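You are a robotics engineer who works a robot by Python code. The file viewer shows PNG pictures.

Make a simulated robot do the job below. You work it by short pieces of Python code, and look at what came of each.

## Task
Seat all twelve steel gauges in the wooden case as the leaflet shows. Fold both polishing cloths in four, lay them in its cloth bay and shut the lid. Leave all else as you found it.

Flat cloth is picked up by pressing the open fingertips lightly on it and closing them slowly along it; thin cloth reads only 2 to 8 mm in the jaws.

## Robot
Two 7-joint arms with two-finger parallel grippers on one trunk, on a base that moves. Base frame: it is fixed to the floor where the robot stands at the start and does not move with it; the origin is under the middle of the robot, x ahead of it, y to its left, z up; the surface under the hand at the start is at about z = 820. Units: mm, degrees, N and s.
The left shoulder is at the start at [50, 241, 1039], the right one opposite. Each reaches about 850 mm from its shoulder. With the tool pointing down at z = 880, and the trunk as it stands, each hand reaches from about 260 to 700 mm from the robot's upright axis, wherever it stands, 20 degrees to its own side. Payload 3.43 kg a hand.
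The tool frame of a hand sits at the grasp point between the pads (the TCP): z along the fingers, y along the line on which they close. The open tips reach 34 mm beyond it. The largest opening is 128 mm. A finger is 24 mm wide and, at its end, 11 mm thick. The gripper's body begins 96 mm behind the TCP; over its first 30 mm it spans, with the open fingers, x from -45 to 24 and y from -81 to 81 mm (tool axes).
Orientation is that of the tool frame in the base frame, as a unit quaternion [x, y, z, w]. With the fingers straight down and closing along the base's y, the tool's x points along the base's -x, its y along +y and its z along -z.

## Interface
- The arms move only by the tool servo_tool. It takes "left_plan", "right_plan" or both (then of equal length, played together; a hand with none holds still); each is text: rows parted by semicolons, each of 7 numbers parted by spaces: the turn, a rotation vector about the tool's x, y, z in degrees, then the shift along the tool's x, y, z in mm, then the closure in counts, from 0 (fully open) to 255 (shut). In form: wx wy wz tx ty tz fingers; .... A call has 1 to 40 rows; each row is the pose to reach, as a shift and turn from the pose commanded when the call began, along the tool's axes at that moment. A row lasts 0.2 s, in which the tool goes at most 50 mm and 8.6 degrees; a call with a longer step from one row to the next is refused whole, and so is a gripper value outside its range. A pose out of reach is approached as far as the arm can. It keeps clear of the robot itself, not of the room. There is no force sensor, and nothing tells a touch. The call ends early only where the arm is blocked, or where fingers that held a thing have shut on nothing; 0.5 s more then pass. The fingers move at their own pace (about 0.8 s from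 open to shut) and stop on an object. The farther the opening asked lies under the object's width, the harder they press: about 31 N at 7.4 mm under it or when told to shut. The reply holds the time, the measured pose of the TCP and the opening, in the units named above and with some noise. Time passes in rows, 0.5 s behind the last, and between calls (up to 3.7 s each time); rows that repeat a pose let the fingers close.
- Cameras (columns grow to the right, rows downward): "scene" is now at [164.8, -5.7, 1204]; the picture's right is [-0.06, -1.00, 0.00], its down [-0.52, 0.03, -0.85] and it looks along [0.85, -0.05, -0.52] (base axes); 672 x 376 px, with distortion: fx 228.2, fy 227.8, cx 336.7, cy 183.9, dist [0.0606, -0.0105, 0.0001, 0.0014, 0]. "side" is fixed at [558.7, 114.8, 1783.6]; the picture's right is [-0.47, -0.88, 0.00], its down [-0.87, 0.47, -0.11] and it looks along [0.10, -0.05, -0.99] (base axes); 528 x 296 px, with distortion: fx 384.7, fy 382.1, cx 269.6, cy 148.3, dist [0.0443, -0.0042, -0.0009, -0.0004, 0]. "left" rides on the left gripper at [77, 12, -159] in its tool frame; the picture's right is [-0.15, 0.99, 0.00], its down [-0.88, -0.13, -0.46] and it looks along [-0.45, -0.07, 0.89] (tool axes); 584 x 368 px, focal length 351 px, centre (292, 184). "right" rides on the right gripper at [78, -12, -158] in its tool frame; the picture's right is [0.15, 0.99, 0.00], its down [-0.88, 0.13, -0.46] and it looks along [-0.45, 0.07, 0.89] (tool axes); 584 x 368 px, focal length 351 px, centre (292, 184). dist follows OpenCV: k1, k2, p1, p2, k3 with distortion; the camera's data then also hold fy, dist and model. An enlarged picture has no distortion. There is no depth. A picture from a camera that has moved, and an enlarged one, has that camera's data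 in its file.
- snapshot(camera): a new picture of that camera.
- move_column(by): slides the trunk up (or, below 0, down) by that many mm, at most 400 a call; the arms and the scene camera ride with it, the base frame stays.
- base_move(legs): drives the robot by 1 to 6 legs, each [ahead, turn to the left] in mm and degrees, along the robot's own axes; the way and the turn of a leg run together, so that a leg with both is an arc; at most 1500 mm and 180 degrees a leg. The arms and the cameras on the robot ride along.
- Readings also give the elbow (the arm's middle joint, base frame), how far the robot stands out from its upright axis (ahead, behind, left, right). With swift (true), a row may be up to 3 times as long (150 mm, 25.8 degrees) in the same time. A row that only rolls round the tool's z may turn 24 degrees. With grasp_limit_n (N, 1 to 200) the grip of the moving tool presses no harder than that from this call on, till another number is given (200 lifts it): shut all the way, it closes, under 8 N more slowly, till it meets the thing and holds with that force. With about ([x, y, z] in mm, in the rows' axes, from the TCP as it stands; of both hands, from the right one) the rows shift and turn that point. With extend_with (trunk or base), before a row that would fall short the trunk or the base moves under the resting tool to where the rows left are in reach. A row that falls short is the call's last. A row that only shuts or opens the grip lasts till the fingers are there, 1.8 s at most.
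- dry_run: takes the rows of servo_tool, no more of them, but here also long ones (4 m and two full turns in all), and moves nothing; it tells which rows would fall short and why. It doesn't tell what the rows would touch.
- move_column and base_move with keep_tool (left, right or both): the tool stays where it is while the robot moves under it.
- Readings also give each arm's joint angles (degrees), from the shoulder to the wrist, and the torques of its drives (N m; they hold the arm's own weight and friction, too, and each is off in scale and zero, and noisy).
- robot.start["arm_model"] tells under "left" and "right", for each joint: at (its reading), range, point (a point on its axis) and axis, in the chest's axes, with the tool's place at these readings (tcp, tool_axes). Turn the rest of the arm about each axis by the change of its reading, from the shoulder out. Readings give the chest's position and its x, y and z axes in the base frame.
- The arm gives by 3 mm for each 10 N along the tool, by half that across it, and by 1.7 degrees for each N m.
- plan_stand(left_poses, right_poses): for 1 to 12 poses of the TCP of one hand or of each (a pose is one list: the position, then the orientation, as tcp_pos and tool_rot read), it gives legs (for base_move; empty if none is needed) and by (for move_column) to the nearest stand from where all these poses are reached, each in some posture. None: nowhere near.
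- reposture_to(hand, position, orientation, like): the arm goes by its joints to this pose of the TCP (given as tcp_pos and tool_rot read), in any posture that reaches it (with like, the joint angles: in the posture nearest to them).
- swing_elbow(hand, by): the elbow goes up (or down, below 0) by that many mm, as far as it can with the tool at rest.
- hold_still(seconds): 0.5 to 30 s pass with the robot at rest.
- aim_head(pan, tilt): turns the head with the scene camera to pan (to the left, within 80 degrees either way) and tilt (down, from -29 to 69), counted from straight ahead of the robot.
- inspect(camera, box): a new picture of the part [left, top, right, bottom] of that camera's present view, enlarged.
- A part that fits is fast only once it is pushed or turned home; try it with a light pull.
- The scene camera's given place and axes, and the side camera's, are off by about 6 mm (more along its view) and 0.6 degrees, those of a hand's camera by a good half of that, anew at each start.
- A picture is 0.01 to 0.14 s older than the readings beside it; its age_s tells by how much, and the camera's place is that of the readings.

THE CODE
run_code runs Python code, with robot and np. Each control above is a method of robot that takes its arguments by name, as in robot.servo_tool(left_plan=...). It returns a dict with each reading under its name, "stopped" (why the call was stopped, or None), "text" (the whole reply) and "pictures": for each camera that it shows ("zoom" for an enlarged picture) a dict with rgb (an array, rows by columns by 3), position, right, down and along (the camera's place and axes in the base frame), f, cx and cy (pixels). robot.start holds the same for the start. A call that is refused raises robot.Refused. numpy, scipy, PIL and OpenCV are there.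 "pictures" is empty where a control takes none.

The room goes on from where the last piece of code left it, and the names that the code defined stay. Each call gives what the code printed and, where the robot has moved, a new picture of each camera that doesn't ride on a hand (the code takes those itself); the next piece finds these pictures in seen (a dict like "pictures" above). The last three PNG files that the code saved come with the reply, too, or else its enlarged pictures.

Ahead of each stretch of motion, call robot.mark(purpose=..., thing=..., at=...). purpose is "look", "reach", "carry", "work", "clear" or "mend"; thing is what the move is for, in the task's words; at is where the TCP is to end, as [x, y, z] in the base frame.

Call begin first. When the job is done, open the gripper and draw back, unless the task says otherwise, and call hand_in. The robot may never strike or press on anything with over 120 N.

Request:
begin()

```text
The code runs in /workdir/runs/start0.
t: 0.0
left_tcp_pos: [539.7, 275.1, 1102.7]
left_tool_rot: [0.0, 1.0, 0.0, 0.001]
left_grip_width: 128.2
left_joint angles: [134.3, 23.0, -124.3, 47.1, -51.5, 107.8, -162.1]
left_joint torques: [9.03, -1.83, 4.83, -3.96, 0.04, 0.07, 0.03]
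left_elbow: [267.0, 347.0, 1235.0]
right_tcp_pos: [408.1, -165.7, 1140.3]
right_tool_rot: [0.0, 1.0, 0.0, 0.0]
right_grip_width: 128.2
right_joint angles: [155.0, 23.4, -126.0, 78.4, -34.4, 102.1, -138.5]
right_joint torques: [11.8, -0.61, 2.19, -4.93, 0.01, -0.02, 0.13]
right_elbow: [183.0, -349.0, 1297.0]
trunk travel left (down, up): [-210.0, 191.0]
robot x, y, heading: [4.0, -1.2, 0.1]
stands out: [580.0, 280.0, 420.0, 420.0]
chest position: [0.0, -0.0, 1038.7]
chest axes: [[1.0, 0.0, 0.0], [0.0, 1.0, 0.0], [0.0, 0.0, 1.0]]
head pan, tilt: [-3.5, 31.3]
at 0 s; pictures: scene, side
```

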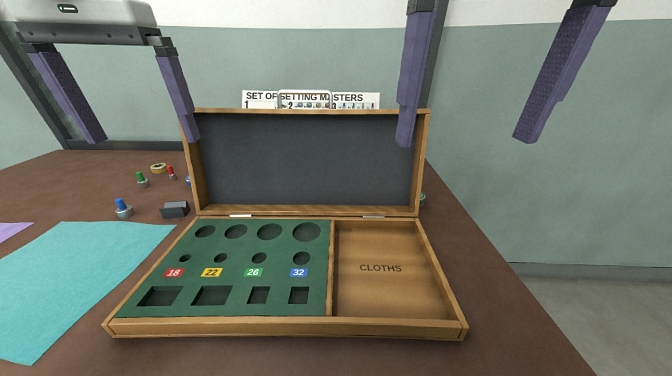

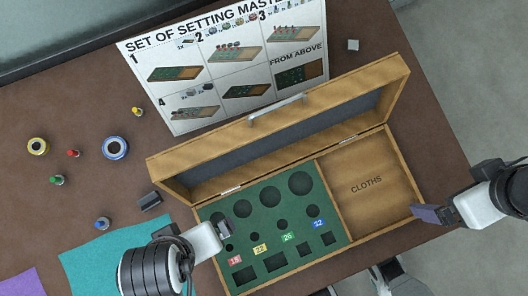

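```python
import numpy as np
from PIL import Image
print(robot.start.keys())
for k,v in robot.start.items():
    if k not in('pictures','text'): print(k,v)
for k,p in robot.start['pictures'].items():
    print(k,{a:b for a,b in p.items() if a!='rgb'})
r=robot.inspect(camera='side',box=[110,0,340,140])
print(r['text'])
z=r['pictures']['zoom']; print({a:b for a,b in z.items() if a!='rgb'}, z['rgb'].shape)
Image.fromarray(z['rgb']).save('a.png')
```

```text
dict_keys(['stopped', 'text', 't', 'left_tcp_pos', 'left_tool_rot', 'left_grip_width', 'left_joint angles', 'left_joint torques', 'left_elbow', 'right_tcp_pos', 'right_tool_rot', 'right_grip_width', 'right_joint angles', 'right_joint torques', 'right_elbow', 'trunk travel left (down, up)', 'robot x, y, heading', 'stands out', 'chest position', 'chest axes', 'head pan, tilt', 'pictures', 'arm_model'])
stopped None
t 0.0
left_tcp_pos [539.7, 275.1, 1102.7]
left_tool_rot [0.0, 1.0, 0.0, 0.001]
left_grip_width 128.2
left_joint angles [134.3, 23.0, -124.3, 47.1, -51.5, 107.8, -162.1]
left_joint torques [9.03, -1.83, 4.83, -3.96, 0.04, 0.07, 0.03]
left_elbow [267.0, 347.0, 1235.0]
right_tcp_pos [408.1, -165.7, 1140.3]
right_tool_rot [0.0, 1.0, 0.0, 0.0]
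right_grip_width 128.2
right_joint angles [155.0, 23.4, -126.0, 78.4, -34.4, 102.1, -138.5]
right_joint torques [11.8, -0.61, 2.19, -4.93, 0.01, -0.02, 0.13]
right_elbow [183.0, -349.0, 1297.0]
trunk travel left (down, up) [-210.0, 191.0]
robot x, y, heading [4.0, -1.2, 0.1]
stands out [580.0, 280.0, 420.0, 420.0]
chest position [0.0, -0.0, 1038.7]
chest axes [[1.0, 0.0, 0.0], [0.0, 1.0, 0.0], [0.0, 0.0, 1.0]]
head pan, tilt [-3.5, 31.3]
arm_model {'left': {'at': [134.34, 22.95, -124.29, 47.13, -51.48, 107.84, -162.07], 'range': [[-66.0, 170.0], [-23.0, 147.0], [-147.0, 147.0], [2.0, 144.0], [-164.0, 164.0], [-115.0, 115.0], [-172.0, 172.0]], 'point': [[50.0, 176.8, 0.0], [50.0, 241.2, 0.0], [111.2, 277.4, 59.9], [266.6, 346.8, 196.0], [354.7, 334.8, 237.3], [539.5, 275.2, 300.1], [539.5, 275.2, 245.1]], 'axis': [[0.0, -1.0, 0.0], [-0.6989, 0.0, 0.7152], [-0.6586, -0.39, -0.6436], [0.4203, 0.5188, -0.7444], [-0.9055, 0.2923, -0.3075], [0.3072, 0.9516, 0.0], [-0.0011, 0.0003, 1.0]], 'slides': [False, False, False, False, False, False, False], 'tcp': [539.7, 275.1, 64.1], 'tool_axes': [[-1.0, -0.0006, -0.0011], [-0.0006, 1.0, -0.0003], [0.0011, -0.0003, -1.0]]}, 'right': {'at': [155.02, 23.41, -125.96, 78.45, -34.45, 102.07, -138.46], 'range': [[-66.0, 170.0], [-23.0, 147.0], [-147.0, 147.0], [2.0, 144.0], [-164.0, 164.0], [-115.0, 115.0], [-172.0, 172.0]], 'point': [[50.0, -176.7, 0.0], [50.0, -241.1, 0.0], [86.0, -278.1, 77.4], [183.5, -349.5, 258.7], [258.7, -298.0, 295.0], [408.1, -165.8, 337.7], [408.1, -165.8, 282.7]], 'axis': [[0.0, -1.0, 0.0], [0.9065, 0.0, -0.4222], [0.3875, -0.3974, 0.8318], [-0.6352, 0.5389, 0.5533], [0.7322, 0.6481, 0.2093], [-0.6628, 0.7488, 0.0002], [0.0, 0.0003, -1.0]], 'slides': [False, False, False, False, False, False, False], 'tcp': [408.1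, -165.7, 101.7], 'tool_axes': [[-1.0, 0.0005, 0.0], [0.0005, 1.0, 0.0003], [0.0, 0.0003, -1.0]]}}
scene {'position': array([ 164.8,   -5.7, 1204. ]), 'right': array([-0.0602, -0.9982,  0.    ]), 'down': array([-0.5178,  0.0313, -0.8549]), 'along': array([ 0.8534, -0.0515, -0.5188]), 'f': 228.2, 'cx': 336.7, 'cy': 183.9, 'fy': 227.8, 'dist': array([ 0.0606, -0.0105,  0.0001,  0.0014,  0.    ]), 'model': 'radial', 'age_s': 0.029}
right {'position': array([ 330.9, -176.6, 1298.9]), 'right': array([-1.458e-01,  9.893e-01,  5.000e-04]), 'down': array([0.8813, 0.1297, 0.4545]), 'along': array([ 0.4495,  0.0666, -0.8908]), 'f': 350.8, 'cx': 292.0, 'cy': 184.0, 'age_s': 0.049}
left {'position': array([ 461.3,  285.6, 1261.4]), 'right': array([ 1.460e-01,  9.893e-01, -5.000e-04]), 'down': array([ 0.8807, -0.1298,  0.4555]), 'along': array([ 0.4506, -0.0669, -0.8903]), 'f': 350.8, 'cx': 292.0, 'cy': 184.0, 'age_s': 0.04}
side {'position': array([ 558.7,  114.8, 1783.6]), 'right': array([-0.4749, -0.88  ,  0.    ]), 'down': array([-0.8742,  0.4718, -0.1146]), 'along': array([ 0.1009, -0.0544, -0.9934]), 'f': 384.7, 'cx': 269.6, 'cy': 148.3, 'fy': 382.1, 'dist': array([ 0.0443, -0.0042, -0.0009, -0.0004,  0.    ]), 'model': 'radial', 'age_s': 0.066}
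2.12 times; it has an f, cx and cy of its own
{'position': array([ 558.7,  114.8, 1783.6]), 'right': array([-0.4749, -0.88  ,  0.    ]), 'down': array([-0.8742,  0.4718, -0.1146]), 'along': array([ 0.1009, -0.0544, -0.9934]), 'f': 814.6, 'cx': 357.1, 'cy': 313.5, 'age_s': 0.066} (296, 528, 3)
at 0 s; pictures: a.png
```

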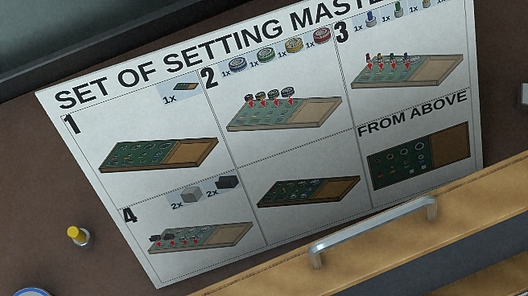

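```python
def zoom(cam,box,name=None,sc=2):
    r=robot.inspect(camera=cam,box=list(box)); z=r['pictures']['zoom']
    if name:
        im=Image.fromarray(z['rgb']); im=im.resize((im.width*sc,im.height*sc),Image.LANCZOS); im.save(name)
    return z
z1=zoom('side',[255,35,343,95],'a.png')
z2=zoom('side',[190,0,330,65],'b.png')
z3=zoom('side',[150,65,290,140],'c.png')
```

```text
at 0 s; pictures: a.png, b.png, c.png
```

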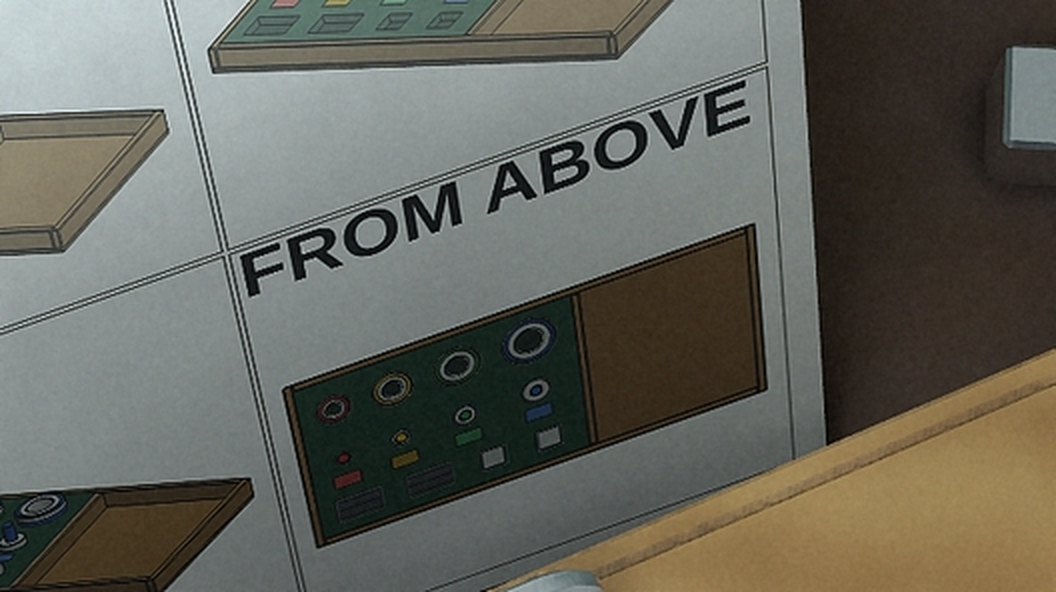

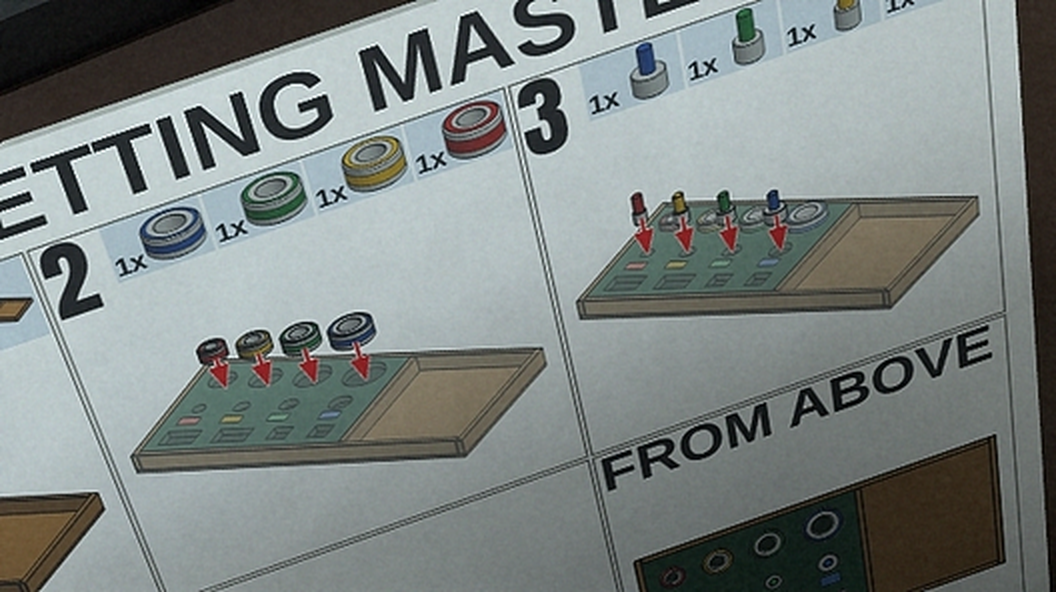

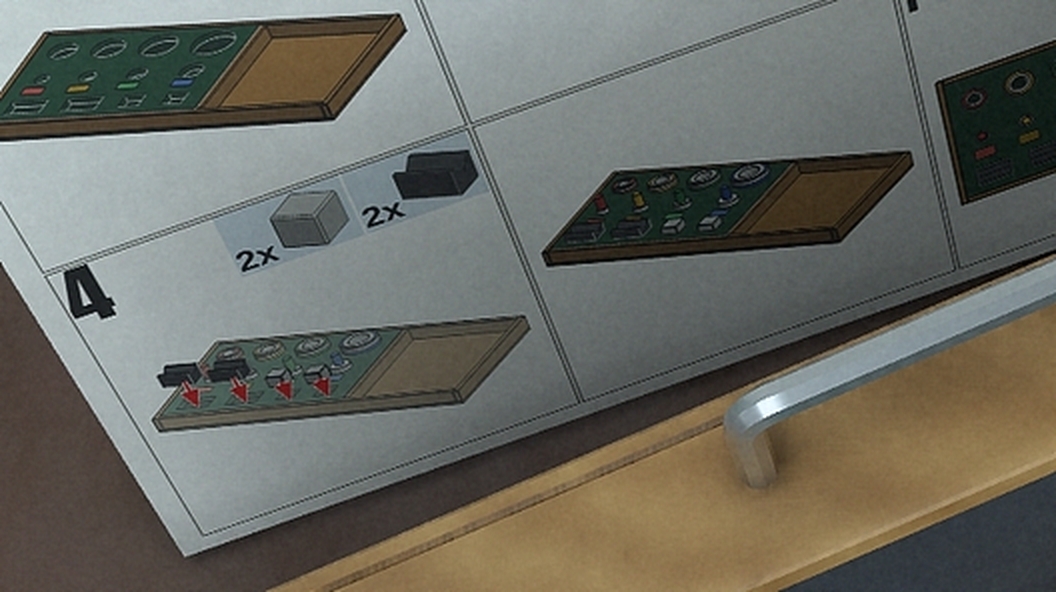

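```python
z1=zoom('side',[0,80,220,250],'a.png')
z2=zoom('side',[290,0,528,140],'b.png')
z3=zoom('scene',[0,120,260,280],'c.png')
```

```text
at 0 s; pictures: a.png, b.png, c.png
```

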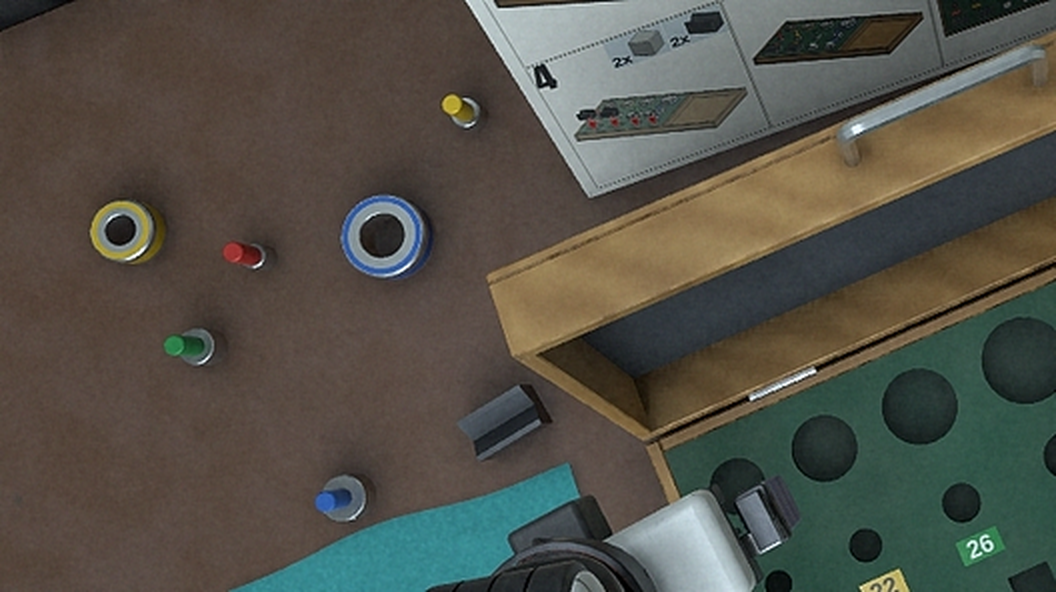

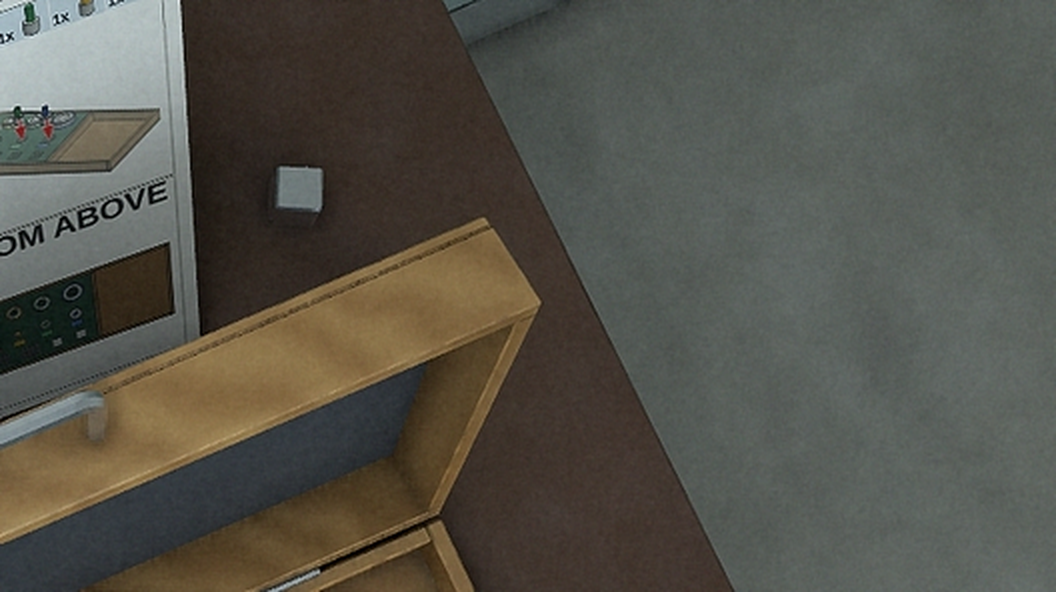

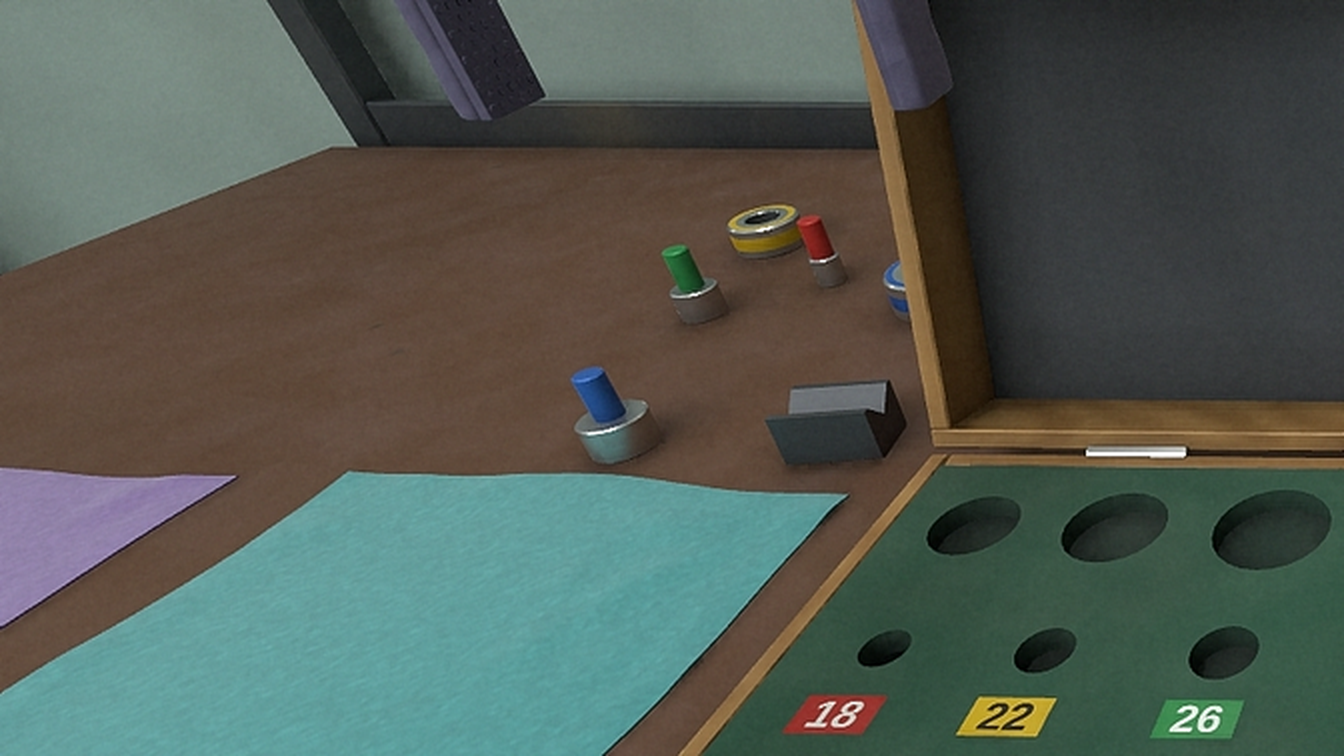

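```python
def snap(cam,name=None,sc=2):
    r=robot.snapshot(camera=cam); z=r['pictures'][cam]
    if name:
        im=Image.fromarray(z['rgb']); im=im.resize((im.width*sc,im.height*sc),Image.LANCZOS); im.save(name)
    return z
L0=snap('left','a.png'); R0=snap('right','b.png'); S0=snap('scene','c.png')
```

```text
at 0 s; pictures: a.png, b.png, c.png
```

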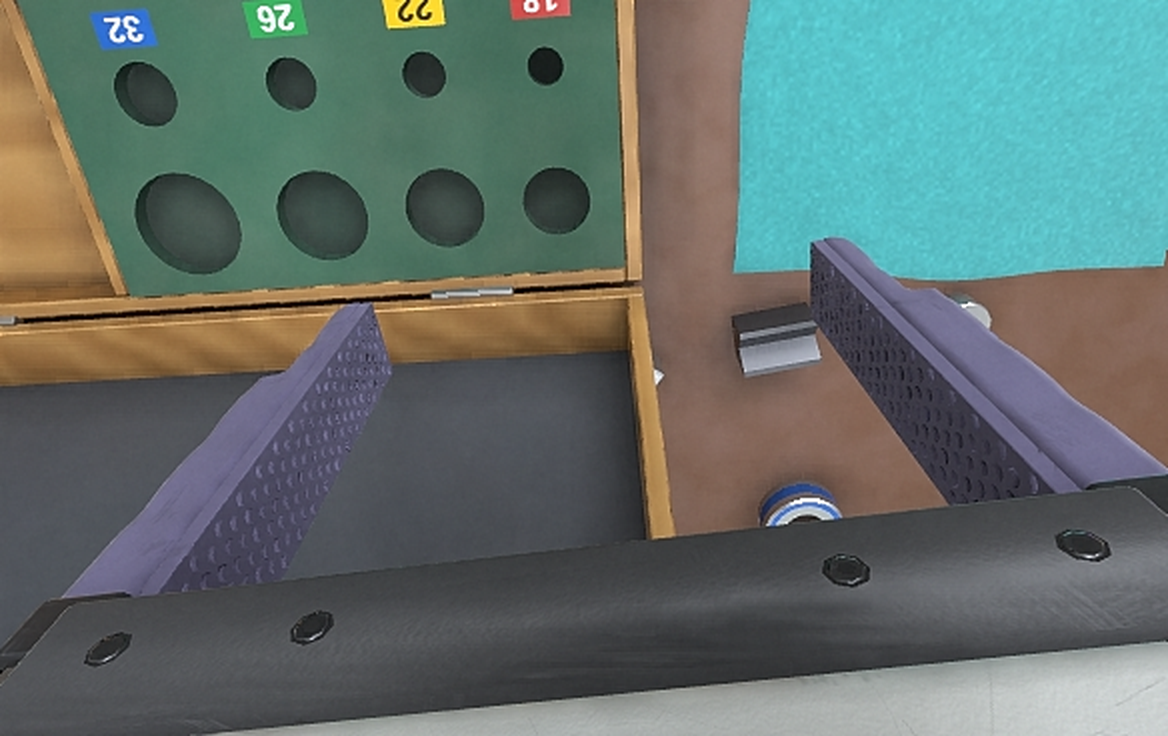

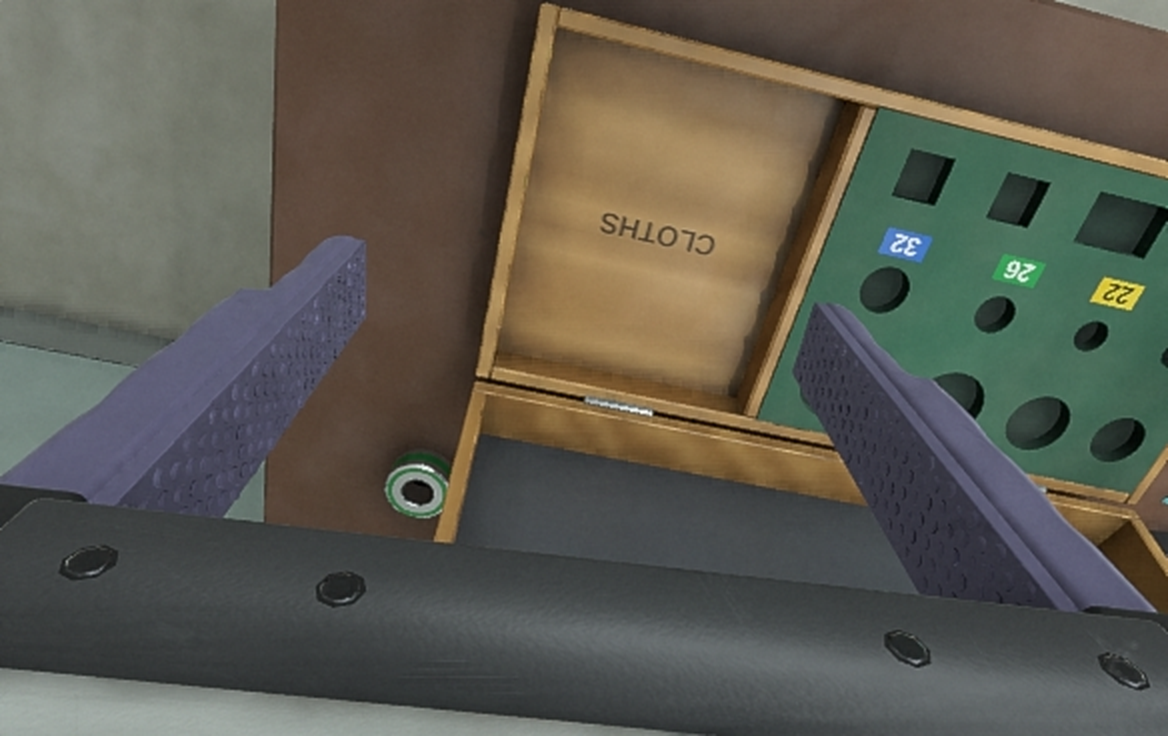

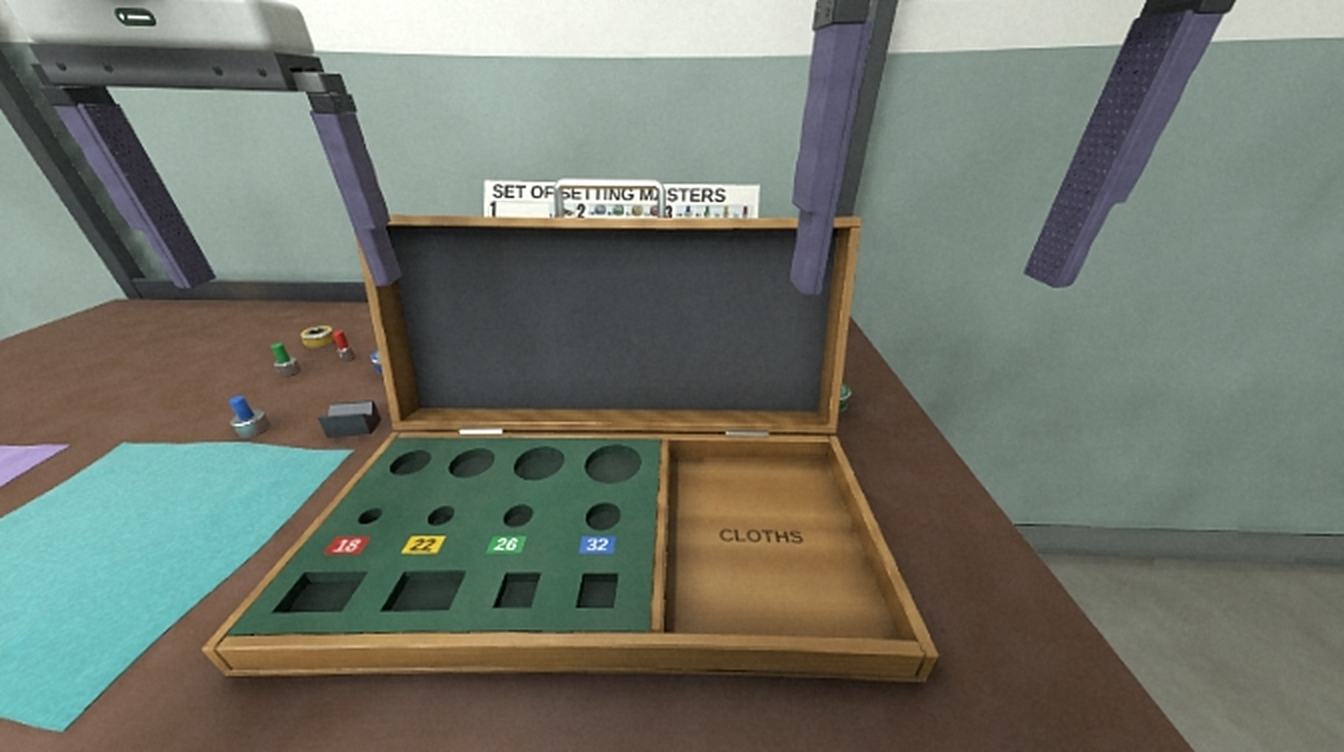

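```python
import cv2
from scipy.spatial.transform import Rotation as Rot
np.set_printoptions(precision=1,suppress=True,linewidth=150)
def ray(p,u,v):
    if 'dist' in p and p.get('dist') is not None:
        K=np.array([[p['f'],0,p['cx']],[0,p.get('fy',p['f']),p['cy']],[0,0,1]])
        x,y=cv2.undistortPoints(np.array([[[u,v]]],float),K,np.array(p['dist'],float))[0,0]
    else:
        x=(u-p['cx'])/p['f']; y=(v-p['cy'])/p['f']
    d=x*np.array(p['right'])+y*np.array(p['down'])+np.array(p['along'])
    return np.array(p['position'],float), d/np.linalg.norm(d)
def onz(p,u,v,z):
    o,d=ray(p,u,v); return o+d*(z-o[2])/d[2]
def proj(p,X):
    X=np.atleast_2d(X)-p['position']
    c=np.stack([X@p['right'],X@p['down'],X@p['along']],1)
    x=c[:,0]/c[:,2]; y=c[:,1]/c[:,2]
    if 'dist' in p and p.get('dist') is not None:
        k1,k2,p1,p2,k3=p['dist']; r2=x*x+y*y; s=1+k1*r2+k2*r2*r2+k3*r2**3
        x,y=x*s+2*p1*x*y+p2*(r2+2*x*x), y*s+p1*(r2+2*y*y)+2*p2*x*y
    return np.stack([p['cx']+p['f']*x,p['cy']+p.get('fy',p['f'])*y],1)
def tri(*obs):
    A=np.zeros((3,3));b=np.zeros(3);rs=[]
    for p,u,v in obs:
        o,d=ray(p,u,v);M=np.eye(3)-np.outer(d,d);A+=M;b+=M@o;rs.append((o,M))
    X=np.linalg.solve(A,b); return X,[float(np.round(np.linalg.norm(M@(X-o)),1)) for o,M in rs]
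SC=robot.start['pictures']['scene']; SD=robot.start['pictures']['side']
Ls=robot.start['pictures']['left']; Rs=robot.start['pictures']['right']
print('pocket ring 32',tri((SC,306.5,232),(SD,300.5,182.5),(Ls,94,111.5)))
print('pocket plug 32',tri((SC,301.5,258),(SD,313,210.5),(Ls,73,47),(Rs,442.5,145)))
print('case front right',tri((SC,469,327),(Rs,271,1.5)))
print('case back right',tri((SC,418,218),(Rs,238,189),(SD,387,124)))
print('case back left',tri((SC,197,217),(Ls,320,139),(SD,193,207)))
print('lid top right front',tri((SC,430,110),(SD,410,72)))
print('lid top left front',tri((SC,181,110),(SD,153,182)))
for n,(u,v),z in [('yring',(37,146),840),('bring',(114,147),840),('rplug',(72,153),860),('gplug',(54,179),860),('bplug',(99,223),860),('yplug',(135,111),860),('V',(150,200),850),('cube',(353,45),850),('leaf bl',(175,136),820),('leaf br',(330,80),820),('teal far right',(169,212),820),('teal far left',(58,256),820),('purple',(36,267),820)]:
    print(n,onz(SD,u,v,z))
print('gring',onz(Rs,209,246,840))
print('table edge',onz(Rs,138,10,820),onz(Rs,133,250,820),onz(Rs,540,5,820), onz(SD,395,0,820),onz(SD,470,160,820), onz(SD,0,88,820),onz(SC,60,150,820),onz(SC,0,170,820))
print('teal',onz(SC,176,225,820),onz(SC,61,221,820),onz(SC,32,365,820),onz(SC,34,222,820))
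print('leaf top',tri((SC,242,90),(SD,116,42)))
```

```text
pocket ring 32 (array([541.6,  37.7, 853.3]), [0.5, 2.8, 3.1])
pocket plug 32 (array([468.6,  45. , 856.5]), [1.9, 3.3, 1.5, 3.0])
case front right (array([ 331. , -199.6,  863.4]), [0.3, 0.3])
case back right (array([ 570.4, -217.7,  858.3]), [1.9, 1.8, 2.4])
case back left (array([613.6, 296.2, 851. ]), [2.1, 2.2, 4.0])
lid top right front (array([ 631.3, -221.2, 1088.2]), [1.6, 1.6])
lid top left front (array([ 676.6,  288.7, 1083.5]), [2.5, 2.5])
yring [927.9 558.4 840. ]
bring [838.4 397.4 840. ]
rplug [866.2 484.5 860. ]
gplug [829.4 547.4 860. ]
bplug [686.  499.8 860. ]
yplug [888.5 308.3 860. ]
V [679.  375.2 850. ]
cube [ 785.1 -245.   850. ]
leaf bl [797.6 257.2 820. ]
leaf br [ 739.3 -158.8  820. ]
teal far right [634.2 355.7 820. ]
teal far left [666.9 634.6 820. ]
purple [668.3 690.  820. ]
gring [ 693.1 -258.4  840. ]
table edge [ 363.7 -361.9  820. ] [ 736.  -389.1  820. ] [286.8 122.  820. ] [ 846. -412.  820.] [ 393.9 -362.2  820. ] [1112.9  585.2  820. ] [1123.7 1043.4  820. ] [ 953.8 1073.7  820. ]
teal [626.1 361.5 820. ] [662.4 640.4 820. ] [347.3 399.  820. ] [663.2 698.7 820. ]
leaf top (array([ 944.3,  237.1, 1080.5]), [3.1, 3.1])
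at 0 s; pictures: none, as the robot has not moved
```

```python
robot.mark(purpose='look',thing='polishing cloths and gauges',at=[540,275,1103])
r=robot.aim_head(pan=48,tilt=35)
print(r['text'])
S1=snap('scene','a.png')
```

```text
t: 1.6
left_tcp_pos: [539.8, 275.1, 1102.7]
left_tool_rot: [0.0, 1.0, 0.0, 0.001]
left_grip_width: 128.2
left_joint angles: [134.3, 23.0, -124.3, 47.1, -51.5, 107.8, -162.1]
left_joint torques: [8.93, -1.86, 4.91, -4.09, 0.05, -0.02, 0.03]
left_elbow: [267.0, 347.0, 1235.0]
right_tcp_pos: [408.1, -165.8, 1140.3]
right_tool_rot: [0.0, 1.0, 0.0, 0.0]
right_grip_width: 128.2
right_joint angles: [155.0, 23.4, -126.0, 78.5, -34.4, 102.1, -138.5]
right_joint torques: [11.79, -0.51, 1.93, -4.79, -0.01, 0.01, 0.1]
right_elbow: [183.0, -349.0, 1297.0]
trunk travel left (down, up): [-210.0, 191.0]
robot x, y, heading: [4.0, -1.2, 0.1]
stands out: [580.0, 280.0, 420.0, 420.0]
chest position: [0.0, -0.0, 1038.7]
chest axes: [[1.0, 0.0, 0.0], [0.0, 1.0, 0.0], [0.0, 0.0, 1.0]]
head pan, tilt: [47.9, 35.0]
at 2 s; pictures: scene, side, a.png
```

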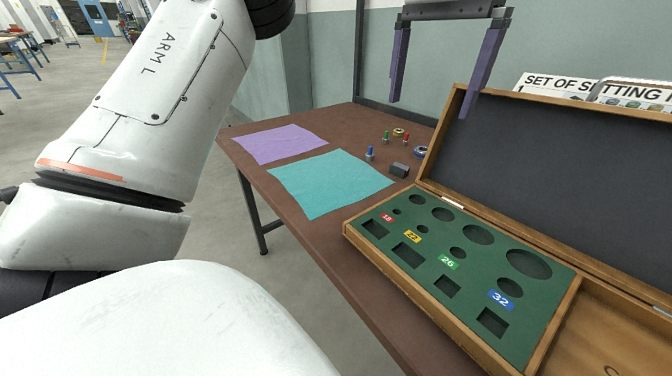

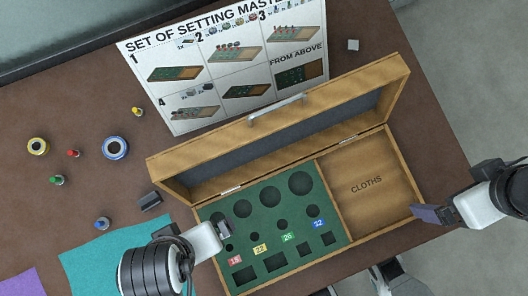

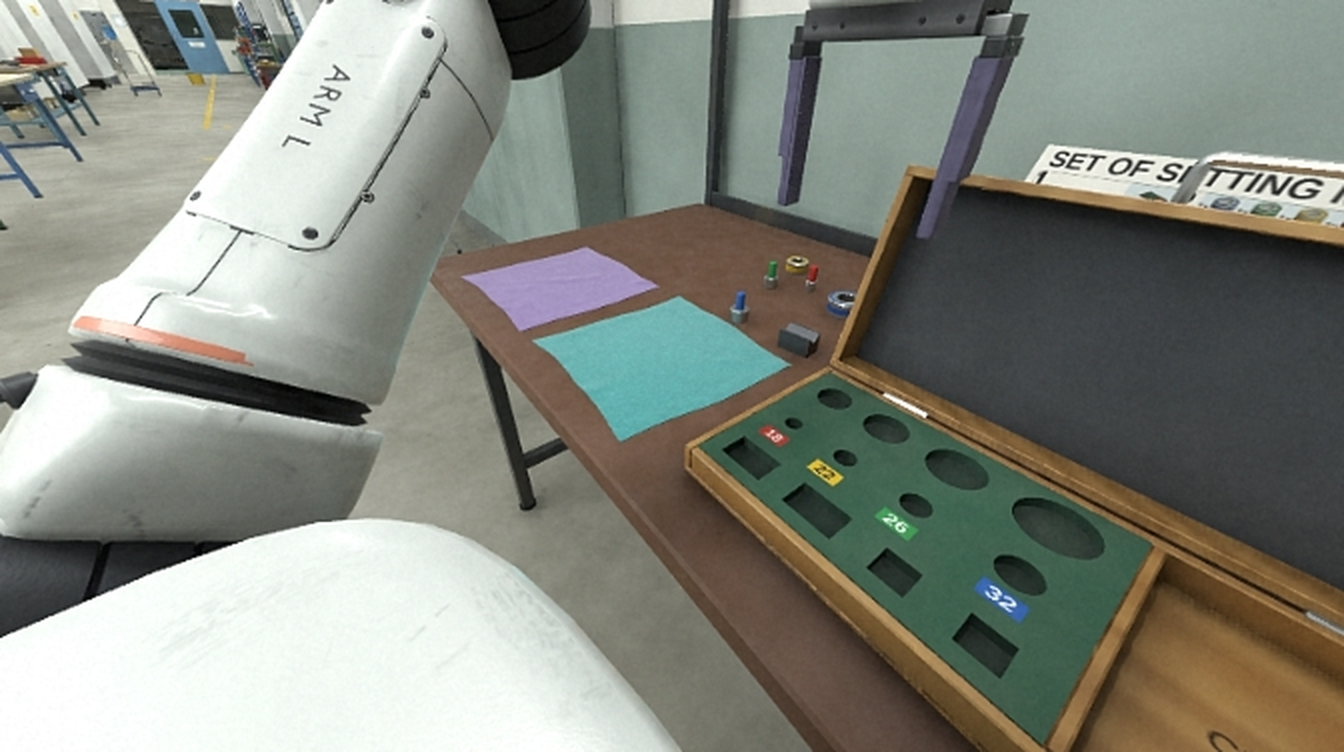

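```python
z1=zoom('left',[290,140,440,240],'a.png')
z2=zoom('side',[300,200,528,296],'b.png')
z3=zoom('scene',[340,100,460,190],'c.png')
print(onz(Ls,329,188,850),onz(Ls,329,188,820))
```

```text
[682.6 302.3 850. ] [698.7 303.5 820. ]
at 2 s; pictures: a.png, b.png, c.png
```

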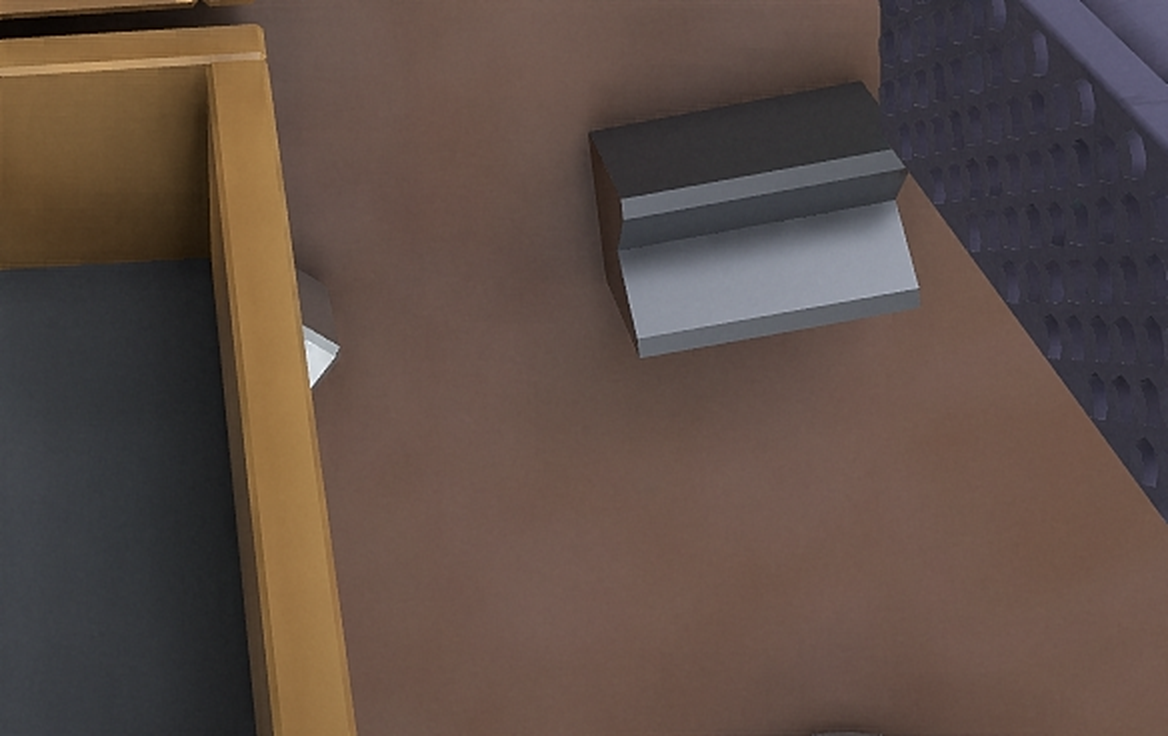

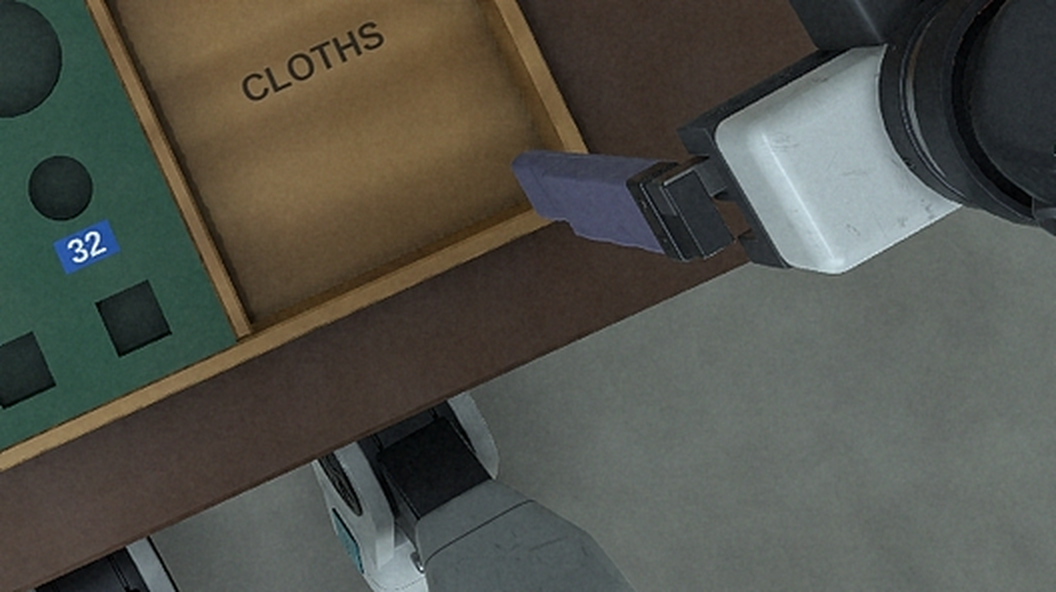

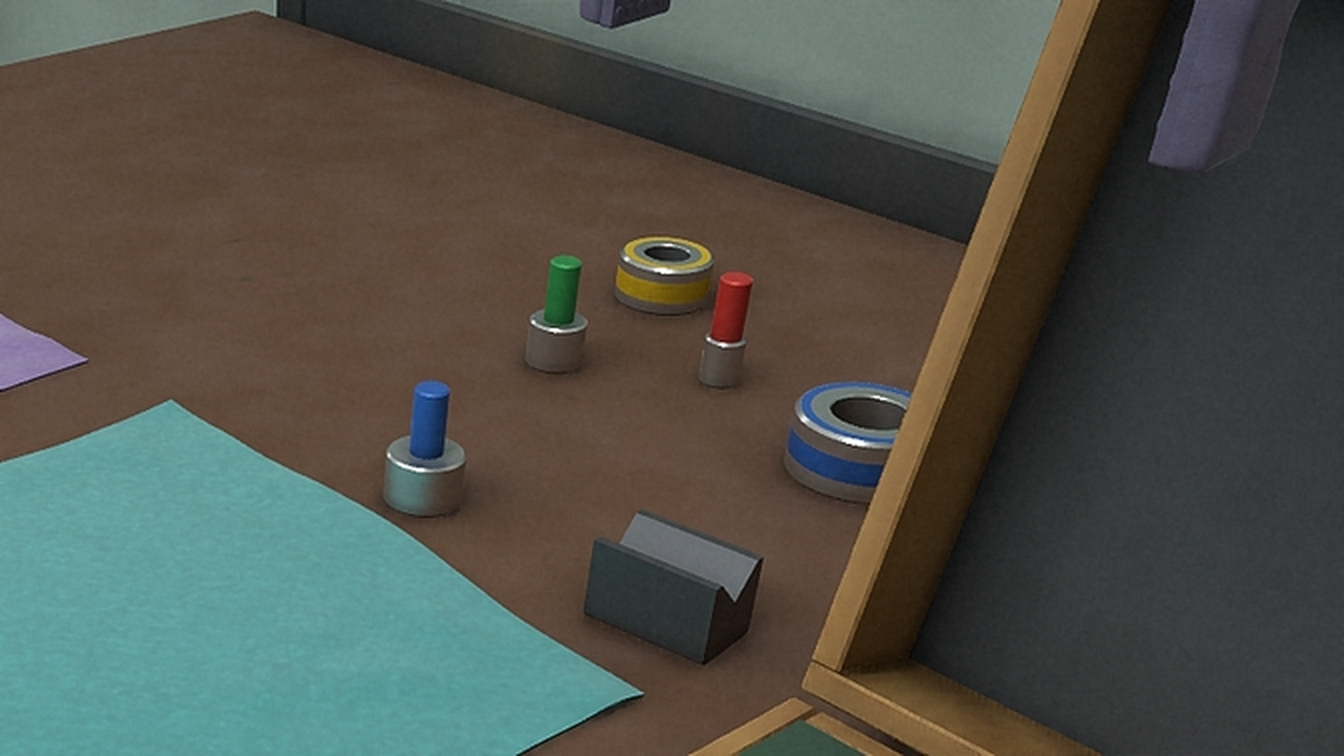

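```python
def Rtool(yaw=0,tilt=0,tdir=None):
    # yaw: turn about base z of the down-pointing tool; tilt: fingers lean toward heading tdir (default yaw)
    R0=Rot.from_quat([0,1,0,0])
    R=Rot.from_euler('z',yaw,degrees=True)*R0
    if tdir is None: tdir=yaw
    a=np.radians(tdir); ax=np.array([np.sin(a),-np.cos(a),0])
    return Rot.from_rotvec(ax*np.radians(tilt))*R
print(Rtool(0,30).as_matrix())
def P(p,R): return [float(x) for x in p]+[float(x) for x in R.as_quat()]
for name,poses in [('yring down',[P([928,558,860],Rtool(0))]),('yring 30',[P([928,558,860],Rtool(10,30))]),('yring 45',[P([928,558,860],Rtool(10,45))]),
  ('all down',[P([928,558,860],Rtool(0)),P([888,308,880],Rtool(0)),P([540,40,890],Rtool(0)),P([400,40,890],Rtool(0)),P([400,260,890],Rtool(0))]),
  ('all 25',[P([928,558,860],Rtool(0,25)),P([888,308,880],Rtool(0,25)),P([540,40,890],Rtool(0,25)),P([400,40,890],Rtool(0,25)),P([400,260,890],Rtool(0,25))])]:
    try:
        r=robot.plan_stand(left_poses=poses); print(name,r['text'])
    except Exception as e: print(name,e)
print([m for m in dir(robot) if not m.startswith('_')])
```

```text
[[-0.9  0.   0.5]
 [ 0.   1.   0. ]
 [-0.5  0.  -0.9]]
yring down legs: [[0.0, 74.1], [546.0, 0.0], [0.0, -164.1]]
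by: -100.0
yring 30 legs: [[0.0, 78.7], [382.4, 0.0], [0.0, -138.7]]
by: 0.0
yring 45 legs: [[0.0, 76.0], [309.2, 0.0], [0.0, -136.0]]
by: 0.0
all down legs: [[0.0, 74.1], [546.0, 0.0], [0.0, -164.1]]
by: -100.0
all 25 legs: [[0.0, 74.1], [546.0, 0.0], [0.0, -164.1]]
by: -100.0
['Refused', 'start']
at 2 s; pictures: scene, side
```

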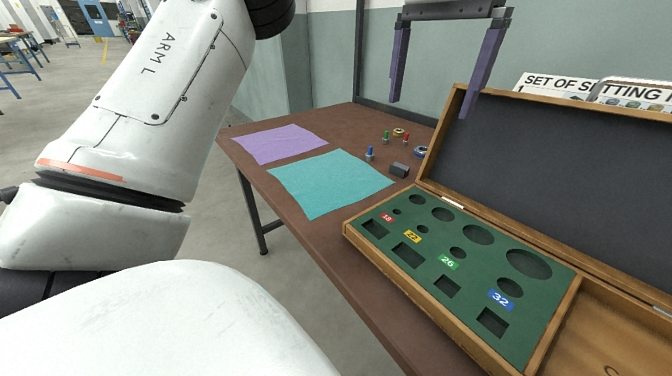

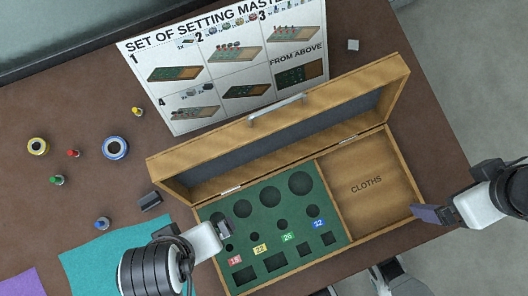

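```python
ZL1=zoom('left',[50,0,200,150],'a.png')
ZL2=zoom('left',[180,0,330,150],'b.png')
ZR1=zoom('right',[420,40,584,170],'c.png')
for z in (ZL1,ZL2,ZR1): print({a:b for a,b in z.items() if a!='rgb'})
```

```text
{'position': array([ 461.3,  285.6, 1261.4]), 'right': array([ 0.1,  1. , -0. ]), 'down': array([ 0.9, -0.1,  0.5]), 'along': array([ 0.5, -0.1, -0.9]), 'f': 860.7, 'cx': 701.7, 'cy': 451.4, 'age_s': 0.032}
{'position': array([ 461.3,  285.6, 1261.4]), 'right': array([ 0.1,  1. , -0. ]), 'down': array([ 0.9, -0.1,  0.5]), 'along': array([ 0.5, -0.1, -0.9]), 'f': 860.7, 'cx': 382.8, 'cy': 451.4, 'age_s': 0.032}
{'position': array([ 330.9, -176.6, 1298.9]), 'right': array([-0.1,  1. ,  0. ]), 'down': array([0.9, 0.1, 0.5]), 'along': array([ 0.4,  0.1, -0.9]), 'f': 993.2, 'cx': -242.6, 'cy': 407.6, 'age_s': 0.041}
at 2 s; pictures: a.png, b.png, c.png
```

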